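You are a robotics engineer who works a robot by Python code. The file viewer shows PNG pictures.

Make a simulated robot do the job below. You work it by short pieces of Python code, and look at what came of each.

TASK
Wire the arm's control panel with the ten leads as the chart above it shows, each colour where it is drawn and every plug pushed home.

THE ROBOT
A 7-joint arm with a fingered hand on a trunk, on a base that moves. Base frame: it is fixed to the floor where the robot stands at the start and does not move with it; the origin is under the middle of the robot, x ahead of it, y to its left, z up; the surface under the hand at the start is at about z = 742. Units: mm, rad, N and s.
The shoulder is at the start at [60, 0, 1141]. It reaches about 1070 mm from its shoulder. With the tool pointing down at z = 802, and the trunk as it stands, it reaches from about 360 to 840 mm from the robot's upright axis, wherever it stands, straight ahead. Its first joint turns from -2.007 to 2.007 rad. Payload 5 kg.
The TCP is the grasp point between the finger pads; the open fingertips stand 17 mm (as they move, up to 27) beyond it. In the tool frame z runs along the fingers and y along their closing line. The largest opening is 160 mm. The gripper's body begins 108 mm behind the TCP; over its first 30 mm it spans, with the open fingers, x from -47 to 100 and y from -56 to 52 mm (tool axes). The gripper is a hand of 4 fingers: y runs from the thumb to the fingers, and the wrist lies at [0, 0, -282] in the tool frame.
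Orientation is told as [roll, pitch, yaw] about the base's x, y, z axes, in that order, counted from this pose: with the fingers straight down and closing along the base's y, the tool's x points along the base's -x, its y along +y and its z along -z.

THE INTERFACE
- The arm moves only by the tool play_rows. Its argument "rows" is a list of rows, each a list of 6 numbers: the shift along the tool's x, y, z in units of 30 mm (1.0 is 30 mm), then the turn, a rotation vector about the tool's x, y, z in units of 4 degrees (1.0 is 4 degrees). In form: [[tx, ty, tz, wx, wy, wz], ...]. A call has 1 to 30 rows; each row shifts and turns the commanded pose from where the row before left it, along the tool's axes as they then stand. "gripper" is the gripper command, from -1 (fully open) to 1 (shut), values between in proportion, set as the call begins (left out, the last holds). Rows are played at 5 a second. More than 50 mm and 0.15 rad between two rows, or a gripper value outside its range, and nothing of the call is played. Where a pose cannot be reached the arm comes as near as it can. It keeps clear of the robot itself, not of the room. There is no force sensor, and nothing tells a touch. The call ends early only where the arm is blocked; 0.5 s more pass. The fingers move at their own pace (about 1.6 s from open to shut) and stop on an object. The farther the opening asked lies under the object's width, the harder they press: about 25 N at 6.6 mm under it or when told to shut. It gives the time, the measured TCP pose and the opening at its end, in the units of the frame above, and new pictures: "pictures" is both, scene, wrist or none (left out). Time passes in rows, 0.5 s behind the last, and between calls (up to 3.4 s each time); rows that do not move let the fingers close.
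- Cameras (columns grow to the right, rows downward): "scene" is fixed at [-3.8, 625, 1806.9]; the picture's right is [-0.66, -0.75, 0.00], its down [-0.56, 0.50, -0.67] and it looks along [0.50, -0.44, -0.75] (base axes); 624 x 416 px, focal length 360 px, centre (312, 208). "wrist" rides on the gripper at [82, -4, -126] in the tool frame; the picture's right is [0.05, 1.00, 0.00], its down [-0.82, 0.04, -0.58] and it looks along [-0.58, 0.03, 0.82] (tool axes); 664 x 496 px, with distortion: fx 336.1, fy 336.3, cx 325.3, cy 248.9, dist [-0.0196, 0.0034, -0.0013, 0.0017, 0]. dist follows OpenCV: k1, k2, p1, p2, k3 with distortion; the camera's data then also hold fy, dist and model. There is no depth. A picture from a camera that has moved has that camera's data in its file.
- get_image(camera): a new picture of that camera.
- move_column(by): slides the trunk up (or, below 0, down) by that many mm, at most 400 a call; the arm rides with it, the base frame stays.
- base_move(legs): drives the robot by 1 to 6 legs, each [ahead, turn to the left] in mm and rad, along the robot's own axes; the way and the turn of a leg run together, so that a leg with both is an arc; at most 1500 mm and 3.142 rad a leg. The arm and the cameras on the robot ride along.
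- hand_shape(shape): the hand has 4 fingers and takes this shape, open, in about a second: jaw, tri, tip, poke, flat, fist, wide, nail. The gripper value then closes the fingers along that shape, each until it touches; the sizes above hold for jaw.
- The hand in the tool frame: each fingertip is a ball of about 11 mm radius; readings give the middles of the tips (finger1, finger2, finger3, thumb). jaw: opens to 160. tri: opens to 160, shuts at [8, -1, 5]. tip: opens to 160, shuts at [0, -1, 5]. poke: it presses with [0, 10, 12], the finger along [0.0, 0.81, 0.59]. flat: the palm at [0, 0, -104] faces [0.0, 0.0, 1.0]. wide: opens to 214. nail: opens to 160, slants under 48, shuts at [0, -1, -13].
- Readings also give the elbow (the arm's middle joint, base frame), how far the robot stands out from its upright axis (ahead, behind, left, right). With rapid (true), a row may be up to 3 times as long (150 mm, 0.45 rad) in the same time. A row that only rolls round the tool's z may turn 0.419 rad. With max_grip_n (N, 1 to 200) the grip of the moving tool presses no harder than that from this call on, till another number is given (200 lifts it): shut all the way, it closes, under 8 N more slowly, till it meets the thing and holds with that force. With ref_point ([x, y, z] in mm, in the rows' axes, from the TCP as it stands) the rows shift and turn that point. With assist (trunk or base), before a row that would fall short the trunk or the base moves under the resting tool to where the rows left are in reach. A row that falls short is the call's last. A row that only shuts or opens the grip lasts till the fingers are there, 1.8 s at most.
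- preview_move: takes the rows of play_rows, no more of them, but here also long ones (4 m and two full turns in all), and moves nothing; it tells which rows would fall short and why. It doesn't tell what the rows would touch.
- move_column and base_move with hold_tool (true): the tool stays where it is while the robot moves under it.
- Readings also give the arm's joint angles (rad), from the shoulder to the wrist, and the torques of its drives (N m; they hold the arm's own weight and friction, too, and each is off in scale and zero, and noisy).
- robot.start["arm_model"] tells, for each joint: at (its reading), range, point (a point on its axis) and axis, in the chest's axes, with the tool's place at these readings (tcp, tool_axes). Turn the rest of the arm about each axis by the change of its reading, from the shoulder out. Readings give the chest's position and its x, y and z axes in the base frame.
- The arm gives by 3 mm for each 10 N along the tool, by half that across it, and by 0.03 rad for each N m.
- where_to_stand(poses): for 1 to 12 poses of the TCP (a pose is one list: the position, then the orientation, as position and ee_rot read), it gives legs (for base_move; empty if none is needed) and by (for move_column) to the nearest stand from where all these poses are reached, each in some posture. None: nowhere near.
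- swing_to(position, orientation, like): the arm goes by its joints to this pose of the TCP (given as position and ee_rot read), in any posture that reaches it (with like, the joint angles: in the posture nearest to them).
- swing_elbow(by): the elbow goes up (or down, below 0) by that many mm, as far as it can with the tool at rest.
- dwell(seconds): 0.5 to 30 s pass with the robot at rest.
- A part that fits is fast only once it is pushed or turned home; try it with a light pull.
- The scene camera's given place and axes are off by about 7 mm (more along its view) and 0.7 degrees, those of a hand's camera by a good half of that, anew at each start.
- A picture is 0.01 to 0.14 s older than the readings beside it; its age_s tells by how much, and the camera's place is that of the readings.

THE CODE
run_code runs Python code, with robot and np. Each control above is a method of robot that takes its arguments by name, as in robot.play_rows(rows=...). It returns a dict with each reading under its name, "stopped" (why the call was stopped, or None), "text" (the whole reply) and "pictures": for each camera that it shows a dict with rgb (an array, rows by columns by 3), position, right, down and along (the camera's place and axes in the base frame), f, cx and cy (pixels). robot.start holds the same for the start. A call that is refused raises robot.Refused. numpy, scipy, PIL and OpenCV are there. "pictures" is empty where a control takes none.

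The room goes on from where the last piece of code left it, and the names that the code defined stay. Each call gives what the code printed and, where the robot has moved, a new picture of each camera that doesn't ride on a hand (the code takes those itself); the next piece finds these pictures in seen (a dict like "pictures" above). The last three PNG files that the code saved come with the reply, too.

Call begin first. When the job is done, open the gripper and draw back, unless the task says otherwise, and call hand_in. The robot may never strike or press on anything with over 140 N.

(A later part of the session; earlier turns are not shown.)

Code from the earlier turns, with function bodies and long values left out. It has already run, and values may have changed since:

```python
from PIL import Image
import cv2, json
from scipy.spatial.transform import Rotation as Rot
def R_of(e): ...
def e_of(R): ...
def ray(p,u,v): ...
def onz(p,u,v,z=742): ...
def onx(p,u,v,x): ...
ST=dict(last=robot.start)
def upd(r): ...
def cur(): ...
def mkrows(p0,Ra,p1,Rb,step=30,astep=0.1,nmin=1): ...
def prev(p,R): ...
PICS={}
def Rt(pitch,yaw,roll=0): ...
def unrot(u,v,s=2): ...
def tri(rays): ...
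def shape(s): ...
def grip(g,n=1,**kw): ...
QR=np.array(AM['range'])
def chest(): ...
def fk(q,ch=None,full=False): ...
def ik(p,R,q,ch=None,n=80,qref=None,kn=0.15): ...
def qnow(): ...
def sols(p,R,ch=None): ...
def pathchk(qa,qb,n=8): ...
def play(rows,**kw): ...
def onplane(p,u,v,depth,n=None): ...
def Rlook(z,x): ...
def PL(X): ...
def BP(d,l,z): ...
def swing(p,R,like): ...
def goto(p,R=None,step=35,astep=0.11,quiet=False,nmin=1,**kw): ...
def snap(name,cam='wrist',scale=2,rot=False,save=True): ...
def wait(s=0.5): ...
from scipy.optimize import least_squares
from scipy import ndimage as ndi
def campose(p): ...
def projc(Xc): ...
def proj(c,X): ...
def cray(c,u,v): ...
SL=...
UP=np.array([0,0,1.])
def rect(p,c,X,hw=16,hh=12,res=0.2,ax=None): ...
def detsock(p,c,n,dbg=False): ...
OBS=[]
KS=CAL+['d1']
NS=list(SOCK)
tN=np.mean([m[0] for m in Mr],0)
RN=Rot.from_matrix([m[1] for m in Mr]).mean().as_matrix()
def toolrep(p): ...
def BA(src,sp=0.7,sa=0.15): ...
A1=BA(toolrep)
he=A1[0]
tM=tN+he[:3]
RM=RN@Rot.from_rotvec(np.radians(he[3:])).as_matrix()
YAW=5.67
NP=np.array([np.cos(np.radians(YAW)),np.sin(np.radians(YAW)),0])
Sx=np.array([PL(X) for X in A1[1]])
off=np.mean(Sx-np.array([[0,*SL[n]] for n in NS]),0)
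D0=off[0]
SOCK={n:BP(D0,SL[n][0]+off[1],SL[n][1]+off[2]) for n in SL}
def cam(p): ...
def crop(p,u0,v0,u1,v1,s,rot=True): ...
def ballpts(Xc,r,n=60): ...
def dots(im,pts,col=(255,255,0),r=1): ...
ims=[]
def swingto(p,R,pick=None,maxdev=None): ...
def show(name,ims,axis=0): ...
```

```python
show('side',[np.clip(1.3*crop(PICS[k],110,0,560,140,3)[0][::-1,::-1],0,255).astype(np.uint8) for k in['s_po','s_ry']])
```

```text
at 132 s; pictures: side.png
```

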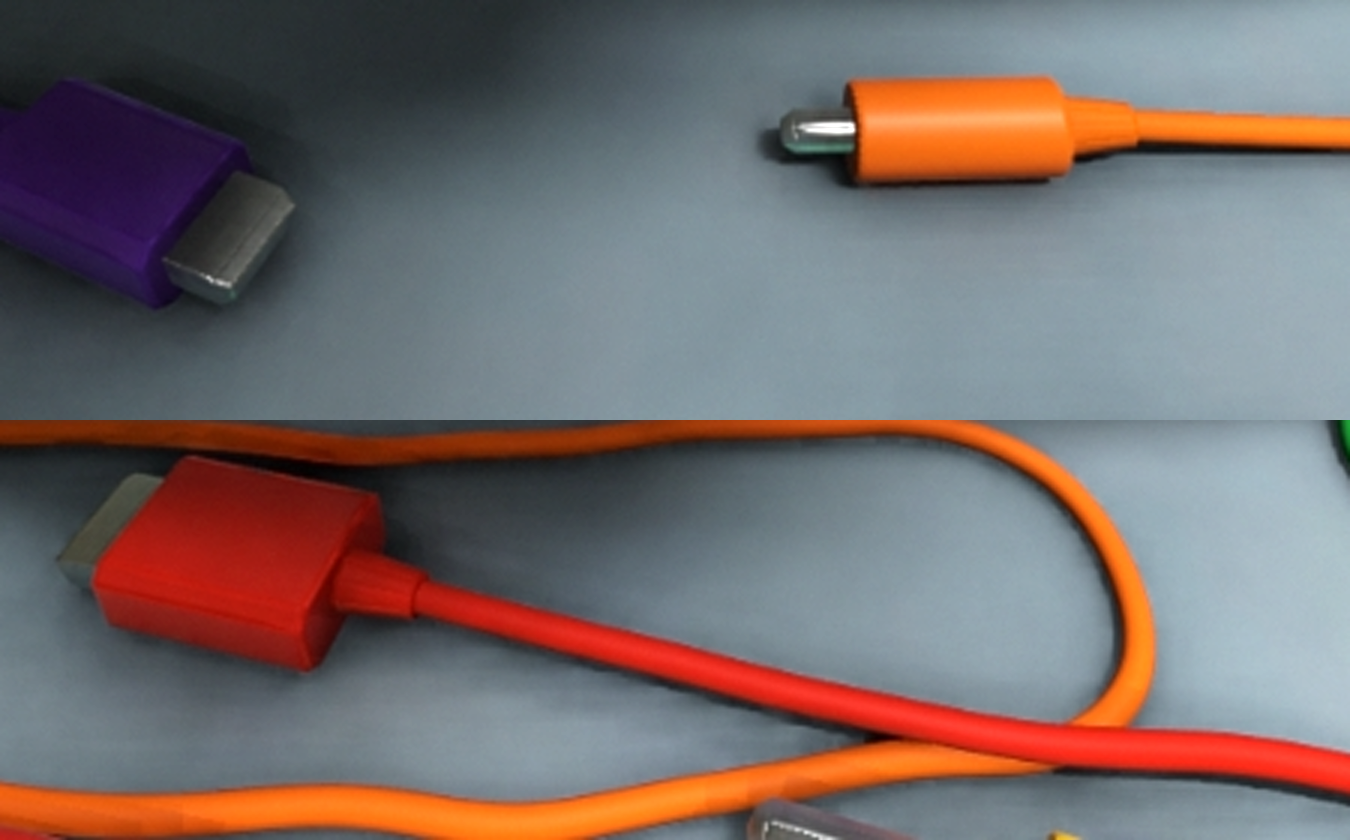

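```python
DIM=dict(p=dict(L=30,W=21,H=11,tl=9,tw=12.5,th=5,rd=False),r=dict(L=30,W=24,H=12,tl=8,tw=15,th=5,rd=False),g=dict(L=30,W=18,H=12,tl=12,tw=12,th=8,rd=False),o=dict(L=30,W=14,H=14,tl=10,tw=5.5,th=5.5,rd=True),y=dict(L=30,W=16,H=16,tl=30,tw=6.35,th=6.35,rd=True))
_s=np.array([[np.cos(a)*np.cos(b),np.sin(a)*np.cos(b),np.sin(b)] for a in np.linspace(0,np.pi/2,4) for b in np.linspace(0,np.pi/2,4)])
_sg=np.array([[i,j,k] for i in(-1,1) for j in(-1,1) for k in(-1,1)])
_t=np.linspace(0,2*np.pi,36,endpoint=False)
def ring(x,r): return np.c_[np.full(36,float(x)),r*np.cos(_t),r*np.sin(_t)]
def vbody(D):
    if D['rd']: return np.r_[ring(0,D['W']/2),ring(-D['L'],D['W']/2)]
    e=D.get('e',1.5);h=np.array([D['L'],D['W'],D['H']])/2-e
    return ((h+e*_s)[None]*_sg[:,None]).reshape(-1,3)-[D['L']/2,0,0]
def vtip(D):
    if D['rd']: return np.r_[ring(0,D['tw']/2),ring(D['tl']-1.5,D['tw']/2),ring(D['tl'],D['tw']/2-1.2)]
    return np.array([[x,a*(D['tw']/2-c),b*(D['th']/2-c)] for x,c in[(0,0),(D['tl']-1.5,0),(D['tl'],1)] for a in(-1,1) for b in(-1,1)])
def vrel(D): return np.r_[ring(-D['L'],D.get('r0',4.2)),ring(-D['L']-D.get('rl',10),D.get('r1',3.0))]
def chroma(rgb,t):
    r,g,b=[rgb[...,i].astype(np.float32) for i in range(3)]
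    return {'p':(r+b)/2-g+0.3*(b-g),'g':g-(r+b)/2,'o':r-b,'r':r-(g+b)/2,'y':(r+g)/2-b}[t]
def hull(uv): return cv2.convexHull(uv.astype(np.float32),returnPoints=False).ravel()
def inpoly(poly,pts,m=0): 
    poly=poly.astype(np.float32); return np.array([cv2.pointPolygonTest(poly,(float(a),float(b)),True)>-m for a,b in pts])
def silh(c,pose,V,ds=1.5):
    uv=proj(c,pose[0]+V@pose[1].T);h=hull(uv);P=uv[h];cen=P.mean(0);out=[]
    seg=np.linalg.norm(np.roll(P,-1,0)-P,axis=1);cum=np.r_[0,np.cumsum(seg)]
    s=np.arange(0,cum[-1],ds);i=np.searchsorted(cum,s,side='right')-1;w=(s-cum[i])/np.maximum(seg[i],1e-6);j=(i+1)%len(h)
    d=(P[j]-P[i])/np.maximum(seg[i],1e-6)[:,None];n=np.c_[d[:,1],-d[:,0]];q=P[i]*(1-w[:,None])+P[j]*w[:,None]
    n*=np.sign(((q-cen)*n).sum(1))[:,None]
    return h[i],h[j],w,q,n,P
def edges(ch,q,n,rng):
    s=np.arange(-rng-2,rng+2.01,0.25);P=q[:,None]+s[None,:,None]*n[:,None]
    v=ndi.map_coordinates(ch,[P[...,1],P[...,0]],order=1,mode='nearest');g=-ndi.gaussian_filter1d(v,2.5,axis=1,order=1)*4
    gg=g*np.exp(-0.5*(s/(rng*1.0))**2);gg[:,:8]=-1e9;gg[:,-8:]=-1e9;k=gg.argmax(1);ar=np.arange(len(q))
    for _ in range(6):
        k=np.clip(k+(g[ar,k+1]>g[ar,k]).astype(int)-(g[ar,k-1]>g[ar,k]).astype(int),8,len(s)-9)
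    a,b,c=g[ar,k-1],g[ar,k],g[ar,k+1];o=np.clip(0.5*(a-c)/np.minimum(a-2*b+c,-1e-6),-1,1)
    vin=v[ar,k-8];vout=v[ar,k+8]
    ok=(b>2.5)&(vin>10)&(vout<0.5*vin)&(k>8)&(k<len(s)-9)
    return s[k]+0.25*o,ok
def fitplug(views,t,mk,x0,sig,rngs=(8,5,3,2,2),occ=None,userel=True):
    # views: list of (rgb,cam); mk(x)->(pose,D,[cams])
    x=np.array(x0,float);x0=x.copy();sig=np.array(sig,float);chs=[chroma(v[0],t) for v in views]
    for rng in rngs:
        pose,D=mk(x)[:2];data=[]
        for vi,((rgb,c),ch) in enumerate(zip(views,chs)):
            Vs=[vbody,vrel] if userel else[vbody];S=[silh(c,pose,f(D)) for f in[vbody,vrel,vtip]]
            for bi,f in enumerate(Vs):
                i,j,w,q,n,P=S[bi];ok=~inpoly(S[1-bi][5],q,1.5)
                tc=(c[0]-pose[0])@pose[1]
                if tc[0]>0: ok&=~inpoly(S[2][5],q,1.0)
                if occ is not None:
                    for poly in occ: ok&=~inpoly(poly,q,2)
                o,good=edges(ch,q,n,rng);ok&=good
                data.append((vi,f,i[ok],j[ok],w[ok],q[ok]+o[ok,None]*n[ok],n[ok],1.0 if bi==0 else 0.7))
        def res(x):
            pose,D=mk(x)[:2];r=[]
            for vi,f,i,j,w,e,n,wt in data:
                V=f(D);uv=proj(views[vi][1],pose[0]+V@pose[1].T);r.append(wt*((uv[i]*(1-w[:,None])+uv[j]*w[:,None]-e)*n).sum(1)/0.5)
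            return np.r_[np.concatenate(r),(x-x0)/sig]
        s=least_squares(res,x,loss='cauchy',f_scale=max(1,rng/2.5),max_nfev=12);x=s.x
    r=s.fun[:-len(x)]*0.5;J=s.jac
    info=dict(n=len(r),mad=float(np.median(np.abs(r))) if len(r) else 9,sd=np.sqrt(np.diag(np.linalg.pinv(J.T@J))),pts=[(d[0],d[5]) for d in data])
    return x,info
def overlay(rgb,c,pose,D,hw=60,hh=45,s=5,pts=None,extra=None,gain=1.4,cen=None):
    m=proj(c,pose[0]-pose[1][:,0]*D['L']*0.4) if cen is None else cen
    u0=int(np.clip(m[0]-hw,0,664-2*hw));v0=int(np.clip(m[1]-hh,0,496-2*hh))
    im,f=crop({'rgb':rgb},u0,v0,u0+2*hw,v0+2*hh,s); im=(255*np.clip(im/255*gain,0,1)**0.8).astype(np.uint8)
    for V,col in[(vbody(D),(255,255,255)),(vtip(D),(0,255,255)),(vrel(D),(255,255,255))]:
        dots(im,f(silh(c,pose,V,2.0)[3]),col,1)
    if pts is not None: dots(im,f(pts),(255,0,255),1)
    if extra is not None: dots(im,f(extra),(255,255,0),1)
    return np.ascontiguousarray(im[::-1,::-1])
def conz(c,u,v,z): o,d=cray(c,u,v); return o+d*(z-o[2])/d[2]
def Rz(a): return Rot.from_euler('z',a,degrees=True).as_matrix()
ZT=741.
def init2(k,front,rear,t,s=2):
    c=cam(PICS[k]);z=ZT+DIM[t]['H']/2;a=conz(c,*unrot(*front,s),z);b=conz(c,*unrot(*rear,s),z);return a,np.degrees(np.arctan2(*(a-b)[[1,0]]))
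def fitdims(t,ks,a,yaw):
    D=DIM[t]
    def mk(x):
        E=dict(D,L=x[4],W=x[5],H=x[5] if D['rd'] else x[6],r0=x[7],r1=x[8],rl=x[9]);return (x[:3],Rz(x[3])),E
    vs=[(PICS[k]['rgb'],cam(PICS[k])) for k in ks]
    x,info=fitplug(vs,t,mk,[*a,yaw,D['L'],D['W'],D['H'],4.2,3,10],[5,5,5,10,3,3,3,1,1,0.3],rngs=(10,8,5,3,2,2))
    print(t,x,'bottom',x[2]-mk(x)[1]['H']/2,info['n'],info['mad']);return [overlay(v[0],v[1],*mk(x),hw=75,hh=50,s=3) for v in vs]
ims=[]
ims.append(np.hstack(fitdims('p',['t_po','s_po'],*init2('t_po',(521,535),(437,507),'p'))))
ims.append(np.hstack(fitdims('o',['t_po','s_po'],*init2('t_po',(772,490),(862,488),'o'))))
ims.append(np.hstack(fitdims('r',['t_ry','s_ry'],*init2('t_ry',(475,490),(567,506),'r'))))
show('fit',ims)
```

```text
p [ 388.84  166.15  746.09 -100.85   29.87   16.93   10.99    3.83    2.57    9.7 ] bottom 740.5994614634031 240 0.16627274700117337
o [415.03  87.62 746.92 100.34  26.76  12.08  14.     3.77   2.55  10.54] bottom 740.88003776534 212 0.12291693616537633
r [423.04 -60.03 745.37  86.85  29.83  20.03  10.79   3.69   2.59   9.9 ] bottom 739.9709923825023 302 0.11835952691712114
at 132 s; pictures: fit.png
```

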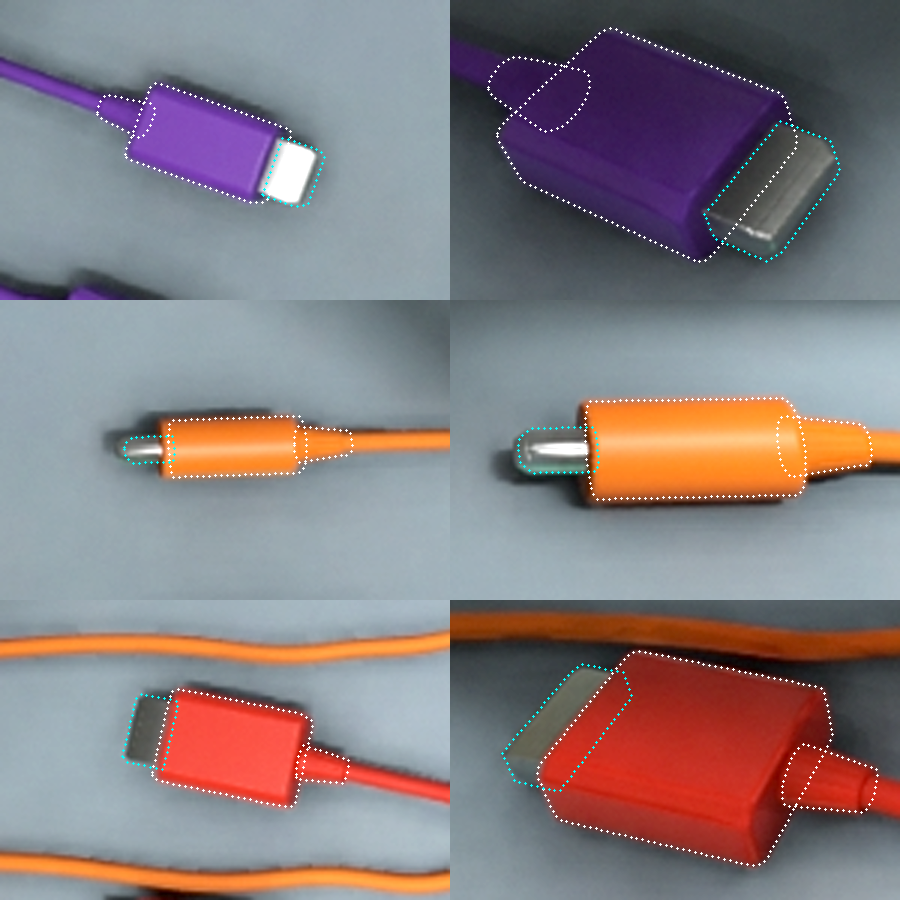

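```python
ZT=740.5
DIM['p'].update(L=30,W=17,H=11,tl=9,tw=12.4,th=4.8); DIM['r'].update(L=30,W=20,H=11,tl=8,tw=14.3,th=4.8); DIM['o'].update(L=28,W=12,H=12,tl=9.5,tw=5.5,th=5.5)
for t in DIM: DIM[t].update(r0=3.8,r1=2.6,rl=10)
PP=np.array([0,-0.5,4.6]); TH=40; PSI=-3.6
def Rg(yaw,th=None,psi=None): return Rt(TH if th is None else th,yaw)@Rot.from_euler('x',PSI if psi is None else psi,degrees=True).as_matrix()
def tcp_for(P,R): return np.array(P,float)-R@PP
def dirv(yaw): return np.array([np.cos(np.radians(yaw)),np.sin(np.radians(yaw)),0])
def track(q,poses,ch=None,n=10):
    q=np.array(q);worst=9;sing=9;qs=[q]
    pa,Ra=fk(q,ch)
    for pb,Rb in poses:
        rv=Rot.from_matrix(Ra.T@Rb).as_rotvec();m=int(max(3,np.linalg.norm(pb-pa)/35,np.linalg.norm(rv)/0.11))
        for s in np.linspace(0,1,m+1)[1:]:
            q,e=ik(pa+(pb-pa)*s,Ra@Rot.from_rotvec(rv*s).as_matrix(),q,ch,n=12)
            if e>2: return None
            worst=min(worst,np.min(np.r_[q-QR[:,0],QR[:,1]-q]));sing=min(sing,abs(q[5]))
        pa,Ra=pb,Rb;qs.append(q)
    return worst,sing,qs
def init_on(k,uvf,uvr,t,s=2):
    a,yaw=init2(k,uvf,uvr,t,s); return fit_table(PICS[k],t,a,yaw)
def fit_table(p,t,a,yaw,sp=6,sy=12,rngs=(10,7,4,3,2,2),c=None):
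    D=DIM[t];c=cam(p) if c is None else c
    mk=lambda x:((np.array([x[0],x[1],ZT+D['H']/2+x[3]]),Rz(x[2])),D)
    x,info=fitplug([(p['rgb'],c)],t,mk,[a[0],a[1],yaw,0],[sp,sp,sy,0.7],rngs=rngs)
    pose=mk(x)[0];print('table fit',pose[0],'yaw %.1f'%x[2],'n',info['n'],'mad %.2f'%info['mad'])
    ST['ov']=overlay(p['rgb'],c,pose,D,hw=90,hh=60,s=4,pts=None)
    return pose[0],x[2]
a,yaw=init_on('t_po',(468,673),(380,642),'p')
R=Rg(yaw);G=a-22*dirv(yaw);G[2]=ZT+11
pre=tcp_for(G+[0,0,60]-25*dirv(yaw),R)
Ri=Rg(YAW);pin=tcp_for(SOCK['c_force']-70*NP,Ri)
for q in sols(pre,R):
    t=track(q,[(tcp_for(G,R),R),(tcp_for(G+[0,0,80],R),R),(pin-60*NP+[0,0,30],Ri),(pin+50*NP,Ri)]);print(q,t and (t[0],t[1],t[2][-1]))
```

```text
table fit [338.72 185.14 722.82] yaw -102.3 n 85 mad 0.17
[-1.04  1.41 -0.14  1.51 -0.49  1.02  1.09] (np.float64(0.14693036806323878), np.float64(0.09677170719270214), array([-1.39,  2.46, -1.36,  1.63,  0.09, -1.09,  1.18]))
[-1.16  1.43 -0.29  1.51 -2.85 -1.01 -1.67] None
[-0.7   1.43  0.27  1.51  2.69 -1.22 -1.09] (np.float64(0.1998088255897743), np.float64(0.71498648337713), array([-0.4 ,  1.44, -0.19,  1.63,  0.13, -0.71, -1.01]))
at 132 s; pictures: none, as the robot has not moved
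```

```python
ov0=ST['ov']
def fitplug(views,t,mk,x0,sig,rngs=(8,5,3,2,2),occ=None,userel=True,xs=None):
    x0=np.array(x0,float);x=x0.copy() if xs is None else np.array(xs,float);sig=np.array(sig,float);chs=[chroma(v[0],t) for v in views]
    for rng in rngs:
        pose,D=mk(x)[:2];data=[]
        for vi,((rgb,c),ch) in enumerate(zip(views,chs)):
            Vs=[vbody,vrel] if userel else[vbody];S=[silh(c,pose,f(D)) for f in[vbody,vrel,vtip]]
            for bi,f in enumerate(Vs):
                i,j,w,q,n,P=S[bi];ok=~inpoly(S[1-bi][5],q,1.5)
                tc=(c[0]-pose[0])@pose[1]
                if tc[0]>0: ok&=~inpoly(S[2][5],q,1.0)
                if occ is not None:
                    for poly in occ: ok&=~inpoly(poly,q,2)
                o,good=edges(ch,q,n,rng);ok&=good
                data.append((vi,f,i[ok],j[ok],w[ok],q[ok]+o[ok,None]*n[ok],n[ok],1.0 if bi==0 else 0.7))
        fs=max(1,rng/2.0)
        def raw(x):
            pose,D=mk(x)[:2];r=[]
            for vi,f,i,j,w,e,n,wt in data:
                V=f(D);uv=proj(views[vi][1],pose[0]+V@pose[1].T);r.append(wt*((uv[i]*(1-w[:,None])+uv[j]*w[:,None]-e)*n).sum(1)/0.5)
            return np.concatenate(r)
        def res(x):
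            r=raw(x);return np.r_[0.7*np.sign(r)*fs*np.sqrt(np.log1p((r/fs)**2)),(x-x0)/sig]
        s=least_squares(res,x,max_nfev=15,diff_step=None);x=s.x
    r=raw(x)*0.5;J=s.jac
    info=dict(n=len(r),nin=int((np.abs(r)<0.6).sum()),mad=float(np.median(np.abs(r))) if len(r) else 9,sd=np.sqrt(np.diag(np.linalg.pinv(J.T@J))),pts=np.concatenate([d[5] for d in data if d[0]==0]))
    return x,info
a,yaw=init_on('t_po',(468,673),(380,642),'p'); show('fit',[ov0,ST['ov']],1)
```

```text
table fit [344.21 174.76 745.68] yaw -101.3 n 65 mad 0.18
at 132 s; pictures: fit.png
```

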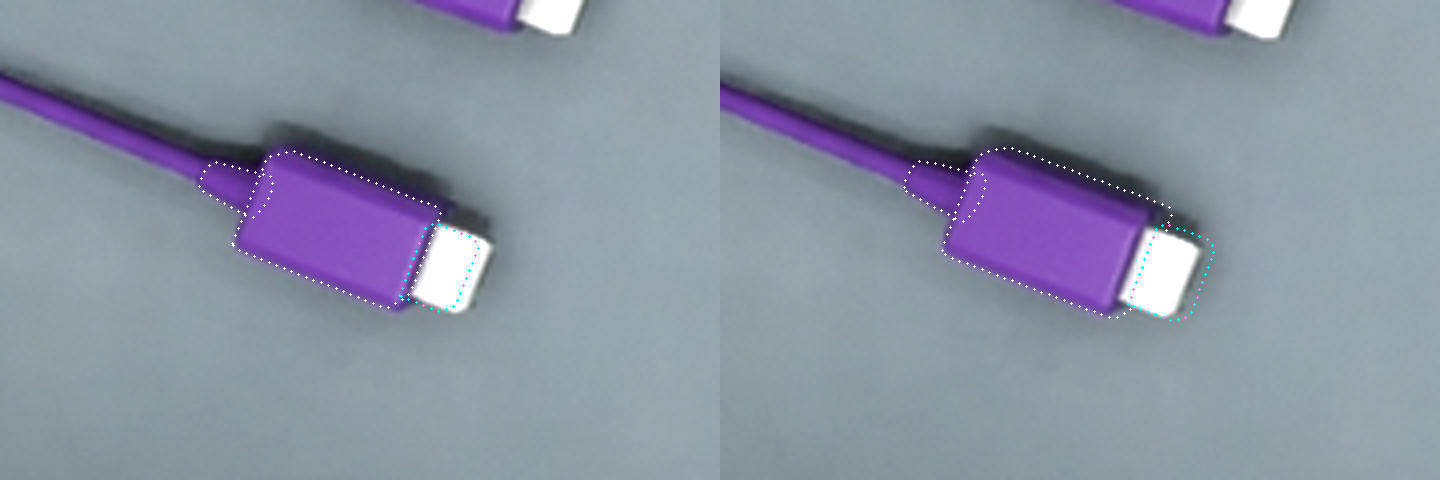

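```python
def fit1(t,k,a,yaw,z):
    D=DIM[t];p=PICS[k];c=cam(p)
    def mk(x): return (np.array([x[0],x[1],z]),Rz(x[2])),dict(D,L=x[3],W=x[4],H=x[4] if D['rd'] else x[5])
    x,info=fitplug([(p['rgb'],c)],t,mk,[a[0],a[1],yaw,D['L'],D['W'],D['H']],[5,5,10,3,3,1],rngs=(6,4,3,2,2))
    print(t,k,z,x,info['n'],info['nin'],info['sd'][3:]);return overlay(p['rgb'],c,*mk(x),hw=50,hh=36,s=6,pts=info['pts'])
ims=[]
for z in(746,748):
    ims=[fit1('p','t_po',[388.8,166.2],-100.85,z),fit1('p','s_po',[388.8,166.2],-100.85,z),fit1('p','t_po',[344.2,175.5],-101,z),fit1('r','t_ry',[423,-60],86.85,z),fit1('r','s_ry',[423,-60],86.85,z),fit1('o','s_po',[415,87.6],100.3,z+.5)]
show('fit',[np.hstack(ims[0:2]),np.hstack(ims[2:4])])
```

```text
p t_po 746 [ 388.91  166.84 -101.15   28.75   16.72   11.2 ] 91 90 [0.5  0.13 0.91]
p s_po 746 [ 388.87  166.13 -100.91   30.06   17.06   10.75] 149 139 [0.19 0.1  0.23]
p t_po 746 [ 343.52  176.45 -102.18   28.57   15.18   10.71] 87 73 [0.58 0.29 0.94]
r t_ry 746 [423.03 -61.08  86.68  28.36  20.05  10.87] 112 110 [0.32 0.13 0.97]
r s_ry 746 [422.61 -60.44  86.9   29.73  19.87  10.8 ] 191 184 [0.11 0.11 0.18]
o s_po 746.5 [415.35  87.55 100.37  26.89  12.17  12.  ] 135 128 [0.2  0.06 1.  ]
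p t_po 748 [ 389.13  167.5  -101.23   27.32   16.55   11.12] 86 83 [0.6  0.14 0.94]
p s_po 748 [ 387.81  165.01 -100.9    29.56   16.79   10.6 ] 149 136 [0.19 0.09 0.22]
p t_po 748 [ 343.96  175.81 -102.16   28.22   14.95   10.95] 87 71 [0.57 0.29 0.94]
r t_ry 748 [422.93 -61.75  86.68  27.96  19.87  10.88] 111 108 [0.31 0.13 0.97]
r s_ry 748 [421.34 -61.81  86.89  29.24  19.55  10.65] 192 182 [0.11 0.11 0.17]
o s_po 748.5 [413.85  87.73 100.36  26.38  11.97  12.  ] 136 130 [0.2  0.06 1.  ]
at 132 s; pictures: fit.png
```

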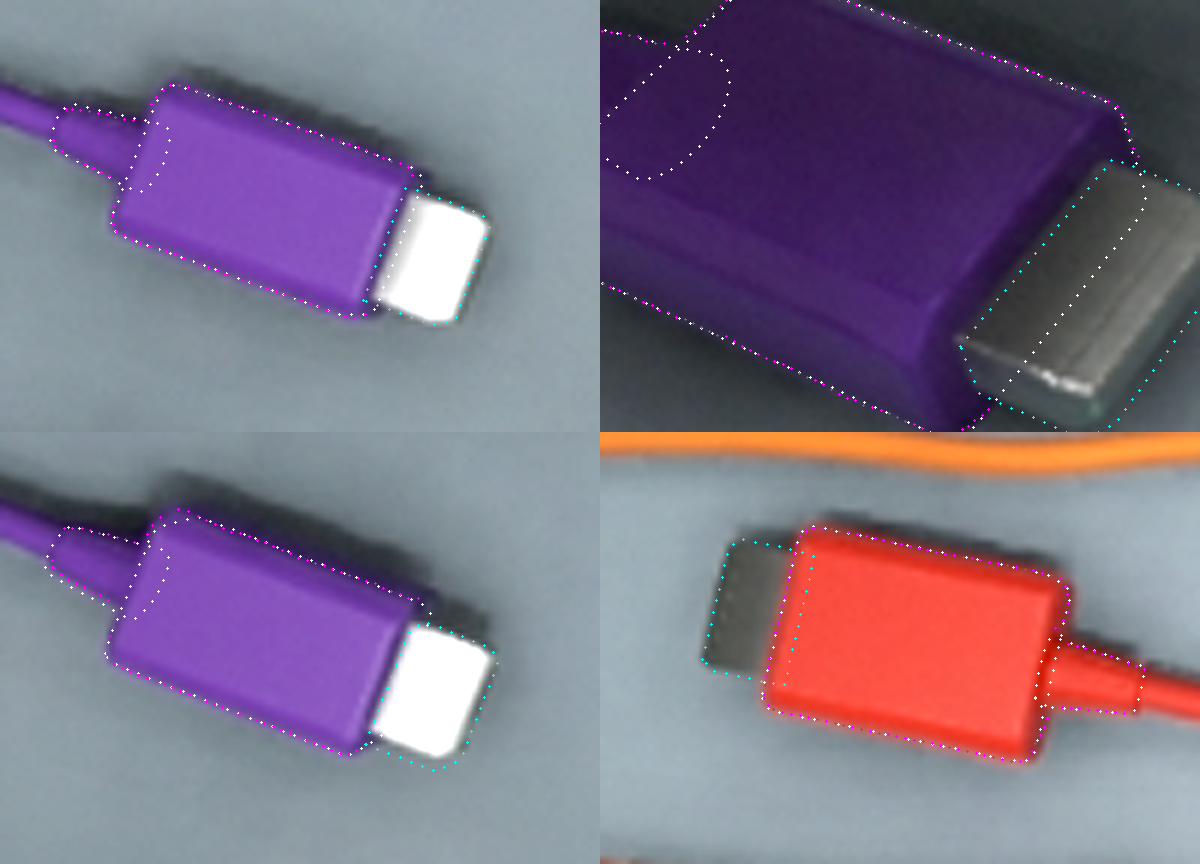

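```python
def chroma(rgb,t):
    r,g,b=[rgb[...,i].astype(np.float32) for i in range(3)]
    v={'p':(r+b)/2-g+0.3*(b-g),'g':g-(r+b)/2,'o':r-b,'r':r-(g+b)/2,'y':(r+g)/2-b}[t]
    return 100*v/((r+g+b)/3+25)
a,yaw=init_on('t_po',(468,673),(380,642),'p')
def gval(w): return float(1-w/80)
goto(cur()[0]+[0,0,90]); shape('tip'); grip(gval(40))
R=Rg(yaw);G=a-22*dirv(yaw);G[2]=ZT+11
pre=tcp_for(G+[0,0,50]-10*dirv(yaw),R)
print(track(qnow(),[(pre+[0,0,70],R),(pre,R)]))
goto(pre+[0,0,70],R); goto(pre,R); wait(); snap('g',rot=True)
a,yaw=fit_table(PICS['g'],'p',a,yaw); show('fit',[ST['ov']])
```

```text
table fit [344.03 175.39 745.17] yaw -101.7 n 95 mad 0.22
at [ 455.46 -173.75  878.4 ] err [-0.28  1.23 -1.1 ] aerr [-0.16  0.   -0.06] q [-0.23  1.26 -0.58  2.26 -0.36 -1.11 -0.65]
(np.float64(0.17339031225823032), np.float64(0.14981234252428985), [array([-0.23,  1.26, -0.58,  2.26, -0.36, -1.11, -0.65]), array([-1.69,  1.67, -0.96,  1.7 ,  0.61,  1.34,  0.11]), array([-1.65,  1.8 , -0.91,  1.55,  0.67,  1.31,  0.18])])
at [373.09 173.69 876.  ] err [ 2.77 -0.16  0.96] aerr [-0.16  0.03  0.11] q [-1.67  1.64 -0.94  1.7   0.57  1.31  0.14]
at [371.19 173.88 805.5 ] err [0.88 0.02 0.46] aerr [-0.33  0.33 -0.05] q [-1.63  1.77 -0.89  1.55  0.63  1.29  0.21]
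table fit [345.7  169.9  745.31] yaw -101.5 n 97 mad 0.21
at 142 s; pictures: scene, g.png, fit.png
```

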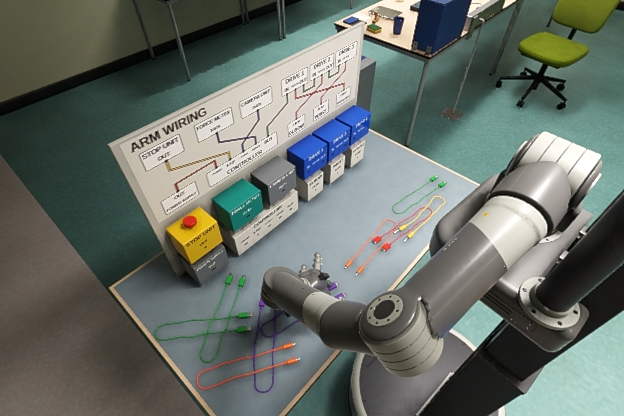

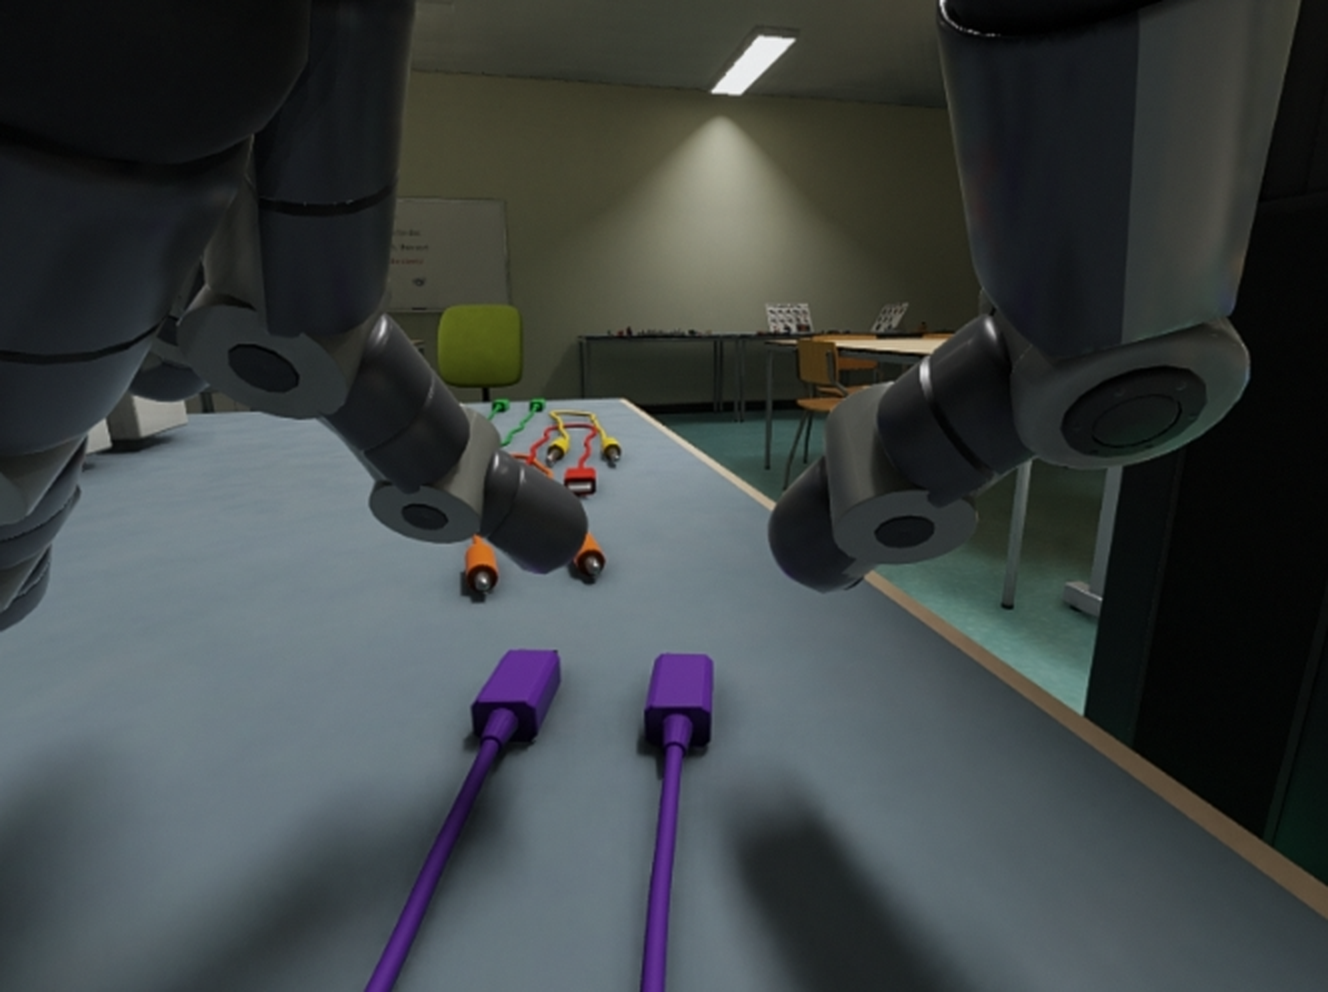

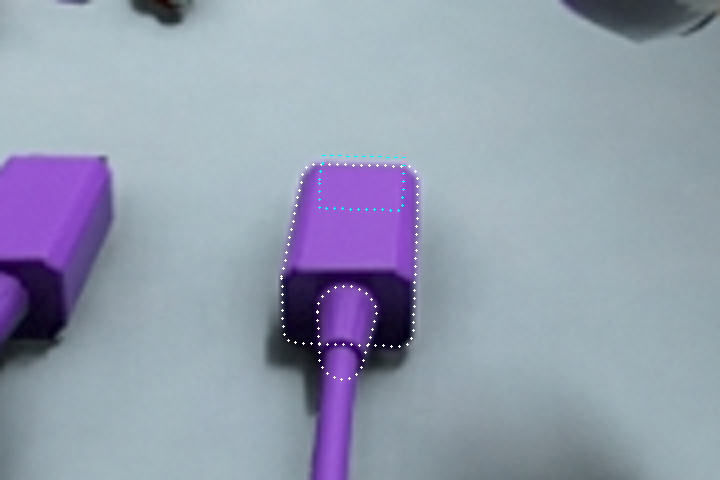

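```python
PICS['m0']=PICS['g']
C0=np.array([368,175,ZT+6])
def look(P,R,dist=200,quiet=True):
    # put P on the camera axis at dist
    t=np.array(P)-R@(tM+RM@np.array([0,-0.25,1])*dist); return t
for i,(pi,ya,ro,ds) in enumerate([(0,-101,0,195),(-25,-101,0,195),(10,-150,0,205),(10,-60,0,205)]):
    R=Rt(pi,ya,ro);t=look(C0,R,ds);t[2]=max(t[2],800)
    tr=track(qnow(),[(t,R)]);print(t,tr and tr[:2])
    if tr and tr[0]>0.05:
        goto(t,R,quiet=True);wait();snap('m%d'%(i+1),save=False)
show('cal',[np.hstack([cv2.resize(PICS[k]['rgb'][::-1,::-1],(332,248)) for k in['m1','m2','m3','m4'] if k in PICS])])
```

```text
[365.69 166.64 811.32] (np.float64(0.33249288668815846), np.float64(0.7613891185370765))
[360.62 140.54 801.59] (np.float64(0.3353974765678771), np.float64(1.0442634412601115))
[374.61 179.7  820.66] (np.float64(0.34087199481183816), np.float64(0.7212337478910276))
[363.3  181.61 820.66] (np.float64(0.4528400343266501), np.float64(0.39410032376761145))
at 153 s; pictures: scene, cal.png
```

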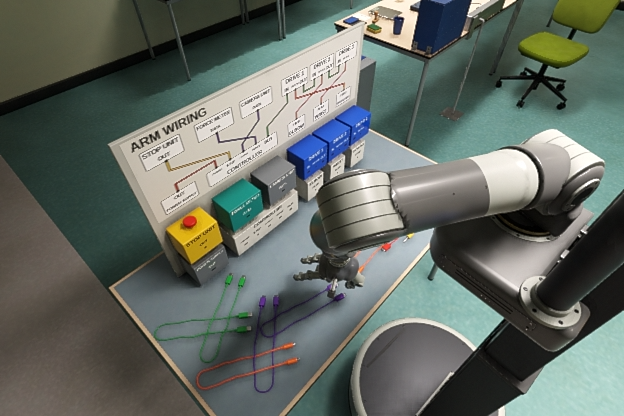

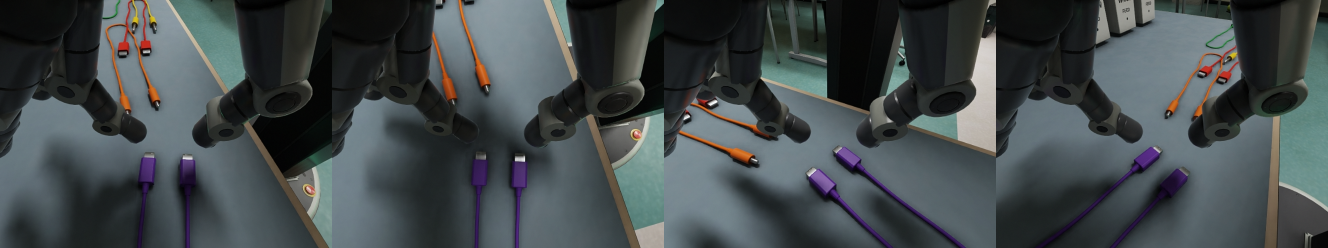

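```python
def vbody(D):
    if D['rd']: return np.r_[ring(0,D['W']/2),ring(-D['L'],D['W']/2)]
    c=D.get('c',2.0);w,h=D['W']/2,D['H']/2
    return np.array([[x,a*y,b*z] for x in(0,-D['L']) for y,z in[(w,h-c),(w-c,h)] for a in(-1,1) for b in(-1,1)])
MV=['t_po','s_po','m0','m1','m2','m3','m4']
baseS=[toolrep(PICS[k]) for k in KS];baseM=[toolrep(PICS[k]) for k in MV]
ki=np.array([KS.index(o[0]) for o in OBS]);uvS=np.array([o[2] for o in OBS]);SLn=np.array([SL[o[1]] for o in OBS],float)
def mkcam(b,d,tm,Rm):
    R2=Rot.from_rotvec(np.radians(d[3:])).as_matrix()@b[1];return b[0]+d[:3]+R2@tm,R2@Rm
def unp(x):
    tm=tN+x[:3];Rm=RN@Rot.from_rotvec(np.radians(x[3:6])).as_matrix()
    pan=x[6:10];D=dict(DIM['p'],L=x[10],W=x[11],H=x[12],c=x[13]);zt=x[14]
    pl=[(np.array([x[15+3*i],x[16+3*i],zt+D['H']/2]),Rz(x[17+3*i])) for i in range(2)]
    dd=x[21:].reshape(-1,6)
    return tm,Rm,pan,D,zt,pl,dd,[mkcam(b,d,tm,Rm) for b,d in zip(baseS+baseM,dd)]
x=np.r_[he,YAW,D0,off[1],off[2],30,17,11,2,740.5,388.8,166.2,-101,344.5,174,-101.7,np.zeros(6*(len(KS)+len(MV)))]
chs=[chroma(PICS[k]['rgb'],'p') for k in MV]
for rng in(12,8,5,3,2,2):
    tm,Rm,pan,D,zt,pl,dd,cs=unp(x);data=[]
    for vi,ch in enumerate(chs):
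        c=cs[len(KS)+vi]
        for pi,pose in enumerate(pl):
            S=[silh(c,pose,f(D)) for f in[vbody,vrel,vtip]];i,j,w,q,n,P=S[0];ok=~inpoly(S[1][5],q,1.5)&~inpoly(S[2][5],q,1.5)&(q[:,1]>3)
            o,good=edges(ch,q,n,rng);ok&=good;data.append((vi,pi,i[ok],j[ok],w[ok],q[ok]+o[ok,None]*n[ok],n[ok]))
    fs=max(1,rng/2)
    def res(x):
        tm,Rm,pan,D,zt,pl,dd,cs=unp(x);V=vbody(D);r=[]
        for vi,pi,i,j,w,e,n in data:
            uv=proj(cs[len(KS)+vi],pl[pi][0]+V@pl[pi][1].T);r.append(((uv[i]*(1-w[:,None])+uv[j]*w[:,None]-e)*n).sum(1)/0.5)
        r=np.concatenate(r);n_=dirv(pan[0]);l_=np.array([-n_[1],n_[0],0])
        X=pan[1]*n_+(SLn[:,:1]+pan[2])*l_+(SLn[:,1:]+pan[3])*UP
        T=np.array([c[0] for c in cs])[ki];R=np.array([c[1] for c in cs])[ki]
        rs=(projc(np.einsum('ni,nij->nj',X-T,R))-uvS).ravel()/0.08
        return np.r_[0.5*np.sign(r)*fs*np.sqrt(np.log1p((r/fs)**2)),rs,(dd/np.array([.8]*3+[.08]*3)).ravel(),x[:6]/np.array([3,3,3,.4,.4,.4])]
    s=least_squares(res,x,max_nfev=8);x=s.x
sd=np.sqrt(np.diag(np.linalg.pinv(s.jac.T@s.jac)))
print('he',x[:6],sd[:6]);print('pan',x[6:10],sd[6:10]);print('dims,zt',x[10:15],sd[10:15]);print(x[15:21]);print(x[21:].reshape(-1,6)[-7:],x[21:].reshape(-1,6).std(0))
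tm,Rm,pan,D,zt,pl,dd,cs=unp(x)
show('fit',[np.hstack([overlay(PICS[MV[v]]['rgb'],cs[len(KS)+v],pl[1],D,hw=45,hh=45,s=4) for v in vs]) for vs in[(0,2,3),(4,5,6)]])
```

```text
he [-1.3   1.54  3.18 -0.2  -0.51 -0.04] [0.51 0.44 0.74 0.02 0.05 0.03]
pan [  5.71 722.81   1.66  -0.41] [0.05 0.69 0.69 0.6 ]
dims,zt [ 27.22  16.56  12.07   2.01 741.05] [0.22 0.11 0.32 0.18 0.86]
[ 389.36  164.95 -100.98  344.85  173.77 -101.6 ]
[[-0.43 -0.76 -0.06 -0.01  0.01  0.01]
 [ 0.63  0.55 -0.58  0.   -0.02 -0.02]
 [ 0.42  0.63  0.58 -0.   -0.01  0.  ]
 [ 0.66 -0.19 -0.01 -0.   -0.   -0.  ]
 [-0.5   0.34  0.15  0.01  0.01  0.01]
 [-0.26  0.44 -0.15  0.01  0.01  0.  ]
 [-0.51 -1.01  0.06 -0.01  0.02 -0.  ]] [0.6  0.54 0.57 0.04 0.04 0.04]
at 153 s; pictures: fit.png
```

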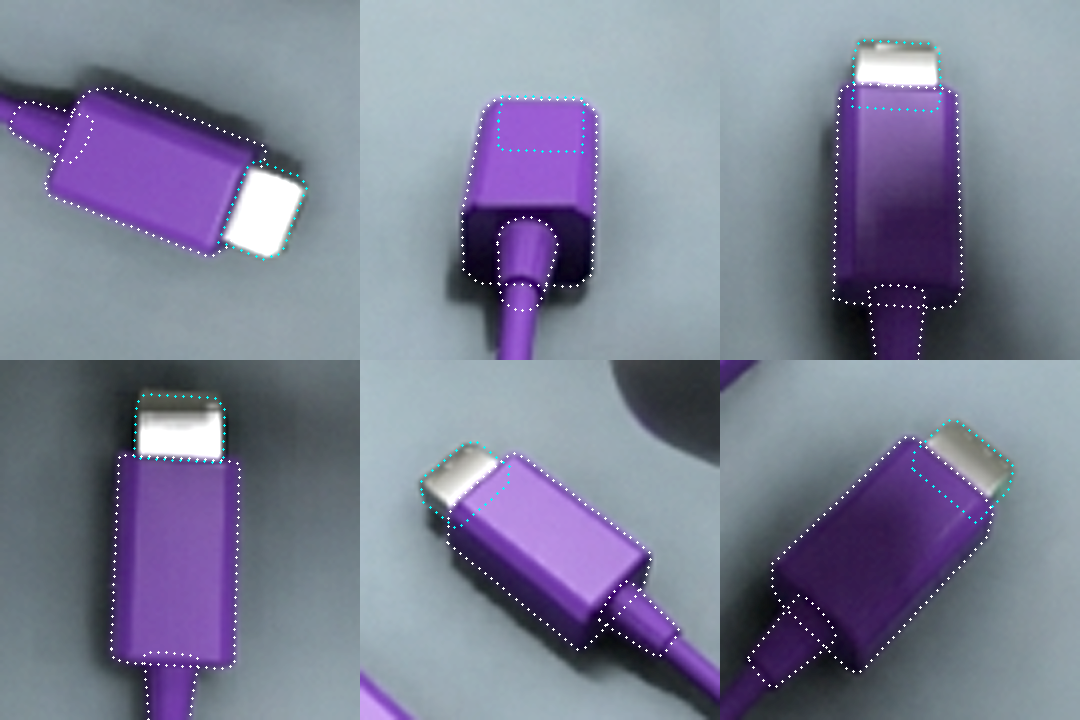

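```python
he=x[:6].copy();tM,RM=tm.copy(),Rm.copy();YAW=x[6];D0=x[7];off=np.array([D0,x[8],x[9]]);ZT=x[14]
NP=dirv(YAW);LP=np.array([-NP[1],NP[0],0]);SOCK={n:BP(D0,SL[n][0]+off[1],SL[n][1]+off[2]) for n in SL}
DIM['p'].update(L=27.3,W=16.5,H=12,c=2,tl=9,tw=12.0,th=4.5);DIM['r'].update(L=27.3,W=19.7,H=12,c=2);DIM['g'].update(L=27.3,c=2);DIM['o'].update(L=27.3);DIM['y'].update(L=27.3)
a,yaw=pl[1][0].copy(),x[20]
R=Rg(yaw);G=a-20*dirv(yaw);G[2]=ZT+11.5
goto(tcp_for(G+[0,0,55],R),R);grip(gval(32))
goto(tcp_for(G+[0,0,12],R),R,step=15);wait();snap('g',rot=True,save=False)
a2,yaw2=fit_table(PICS['g'],'p',a,yaw,3,4,(5,3,2,2));o1=ST['ov']
print(ST['last']['fingertips'],ST['last']['joint torques'])
def tipsW():
    t,R=cur();return t+np.array(ST['last']['fingertips'])@R.T
print(tipsW()[:,2]-ZT)
def view(k,name='v',s=3,box=(130,110,530,330),gain=1.5):
    im=crop(PICS[k],*box,s)[0][::-1,::-1];im=(255*np.clip(im/255*gain,0,1)**0.8).astype(np.uint8)
    if name: Image.fromarray(im).save(name+'.png')
    return im
view('g')
```

```text
at [368.48 159.22 811.3 ] err [ 1.   -1.24  0.2 ] aerr [-0.11 -0.3  -0.24] q [-1.61  1.72 -0.84  1.6   0.61  1.2   0.24]
at [367.66 159.1  768.1 ] err [ 0.19 -1.36  0.  ] aerr [-0.21  0.35 -0.12] q [-1.55  1.78 -0.78  1.49  0.59  1.16  0.32]
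table fit [344.09 172.55 747.23] yaw -102.0 n 92 mad 0.11
[[29.5, 124.9, -14.6], [0.8, 25.8, 5.9], [-28.8, 125.0, -15.3], [-0.6, -27.9, 3.9]] [-1.63, -25.01, -8.62, 3.85, -0.86, 0.36, 0.16]
[24.64 23.04 62.61 23.13]
at 158 s; pictures: scene, v.png
```

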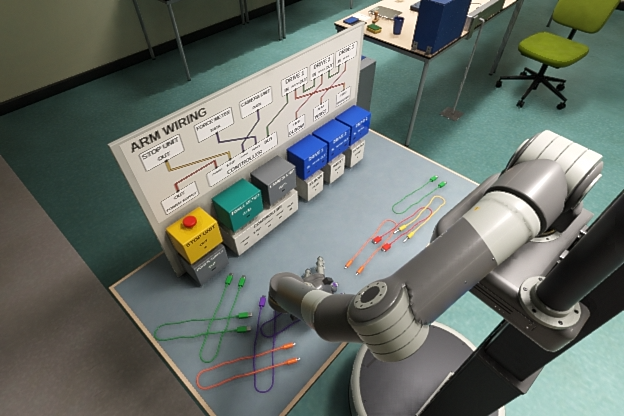

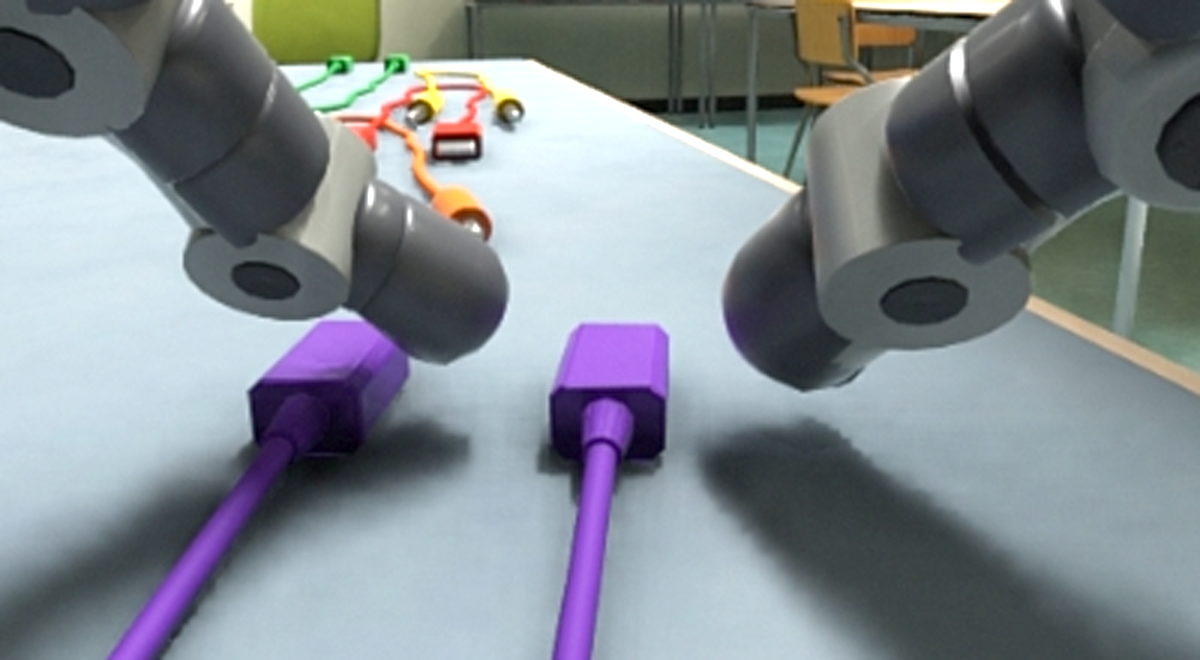

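```python
grip(gval(24))
ims=[]
for h in(5,2,0,-2):
    goto(tcp_for(G+[0,0,h],R),R,quiet=True);wait();snap('g',save=False)
    print(h,tipsW()[[0,1,3],2]-ZT,ST['last']['fingertips'][1::2],ST['last']['opening'],ST['last']['joint torques'])
    a2,yaw2=fit_table(PICS['g'],'p',a,yaw,3,4,(5,3,2,2))
    ims.append(view('g',None,2,(190,170,490,300)))
show('v',[np.hstack(ims[:2]),np.hstack(ims[2:])])
```

```text
5 [16.43 17.58 17.64] [[0.1, 22.8, 5.8], [-0.3, -23.4, 3.6]] 25.1 [-1.46, -24.38, -7.61, 2.21, -0.25, 0.02, 0.21]
table fit [344.69 171.68 746.26] yaw -101.9 n 91 mad 0.08
2 [15.61 17.33 16.43] [[0.1, 22.8, 5.8], [0.6, -25.2, 4.4]] 24.7 [-0.98, -22.51, -5.85, 1.21, 0.57, -0.67, 0.35]
table fit [345.3  170.71 746.97] yaw -101.9 n 91 mad 0.12
0 [14.6  17.05 16.25] [[0.1, 22.8, 5.8], [0.0, -24.3, 5.1]] 24.8 [-0.97, -21.99, -4.88, -0.26, 1.54, -1.16, 0.5]
table fit [345.15 171.64 746.59] yaw -101.8 n 89 mad 0.13
-2 [13.92 16.59 16.47] [[0.1, 22.8, 5.8], [0.4, -24.6, 4.0]] 25.2 [-1.34, -21.56, -4.24, -0.9, 1.99, -1.47, 0.55]
table fit [345.31 172.05 746.64] yaw -101.7 n 90 mad 0.08
at 162 s; pictures: scene, v.png
```

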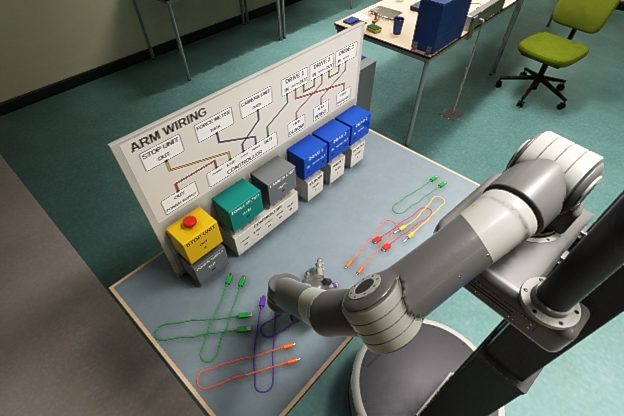

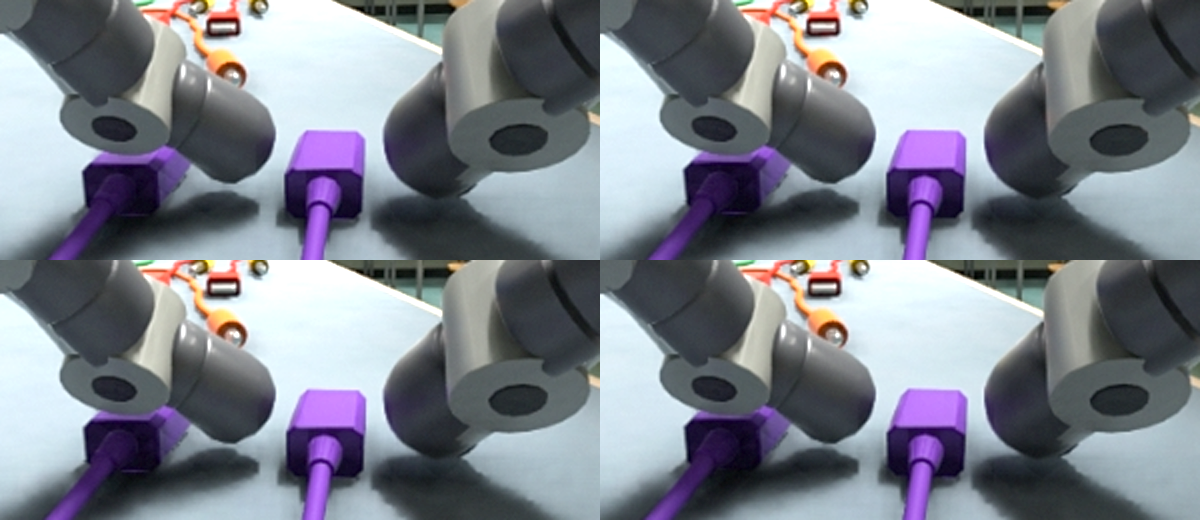

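```python
tau1=np.array(ST['last']['joint torques']);q1=qnow()
goto(tcp_for(G+[0,0,12],R),R,quiet=True);wait();tau0=np.array(ST['last']['joint torques'])
def jac(q):
    pp,RR,ax,pt=fk(q,None,True);return np.vstack([np.cross(ax,pp-pt).T/1000,ax.T]),RR
J,RR=jac(q1)
for t0 in(tau0,np.array([-1.63,-25.01,-8.62,3.85,-0.86,0.36,0.16])):
    d=tau1-t0;Wt=np.array([1,1,1,1,4,4,4.])
    for sg in(1,):
        w=np.linalg.lstsq(J.T*Wt[:,None],d*Wt,rcond=None)[0];F,M=w[:3],w[3:]
        Fl=np.array([F@dirv(yaw),F@dirv(yaw+90),F[2]]);r=np.cross(F,M)/(F@F)*1000
        print(d,'F(fwd,left,up)',Fl,'contact line point (fwd,left,up)',r@dirv(yaw),r@dirv(yaw+90),r[2],'res',J.T@w-d)
```

```text
[ 0.34  2.84  4.17 -3.93  2.87 -1.94  0.36] F(fwd,left,up) [ -0.5    1.34 -19.87] contact line point (fwd,left,up) 53.72166538946954 -30.707042601203472 -3.428456595095469 res [-0.28  0.25 -0.36  0.    0.03  0.02 -0.03]
[ 0.29  3.45  4.38 -4.75  2.85 -1.83  0.39] F(fwd,left,up) [ -3.25   2.77 -23.42] contact line point (fwd,left,up) -13.330048191424002 -15.511694871651393 0.014950147001830312 res [-0.18  0.16 -0.23  0.    0.02  0.01 -0.02]
at 164 s; pictures: scene
```

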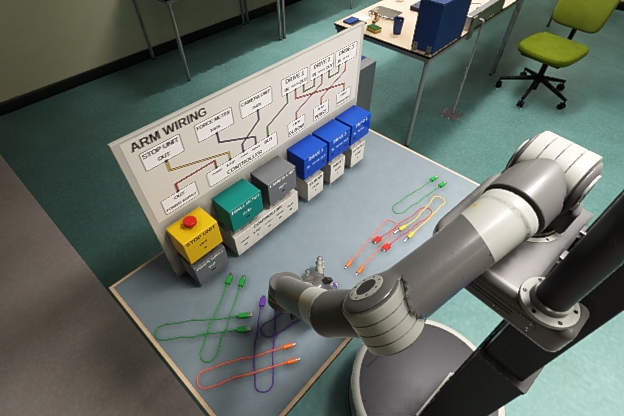

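```python
G=np.array([344.9,171.9,0])-19*dirv(yaw);G[2]=ZT+15.5
goto(tcp_for(G,R),R,quiet=True);ims=[]
def rep(tag):
    snap('g',save=False);r=ST['last'];print(tag,'h',tipsW()[[0,1,3],2]-ZT,r['fingertips'][1::2],r['opening'],r['joint torques']);ims.append(view('g',None,2,(190,170,490,300)))
grip(1,max_grip_n=5);wait();rep('5N')
grip(1,max_grip_n=15);wait();rep('15N')
goto(tcp_for(G+[0,0,8],R),R,quiet=True);wait();rep('up8')
goto(tcp_for(G+[0,0,30],R),R,quiet=True,step=8);wait();rep('up30')
show('v',[np.hstack(ims[:2]),np.hstack(ims[2:])])
```

```text
5N h [ 9.96 17.45 17.66] [[0.4, 13.6, 5.9], [-0.5, -17.2, 4.4]] 10.0 [-2.28, -24.1, -7.59, 2.98, -0.44, 0.32, 0.07]
15N h [12.79 18.41 19.48] [[0.4, 13.6, 5.9], [0.3, -17.3, 2.7]] 9.7 [-1.28, -24.38, -6.73, 2.36, -0.41, 0.51, 0.14]
up8 h [25.64 22.25 24.39] [[0.1, 7.7, 7.4], [0.1, -11.8, 3.5]] 0.1 [-1.03, -24.32, -8.51, 3.35, -0.94, 0.15, 0.18]
up30 h [30.48 45.13 45.  ] [[-0.8, 7.1, 5.8], [-0.2, -9.8, 4.5]] 0.1 [-1.48, -24.63, -8.69, 2.94, -0.93, 0.44, 0.19]
at 170 s; pictures: scene, v.png
```

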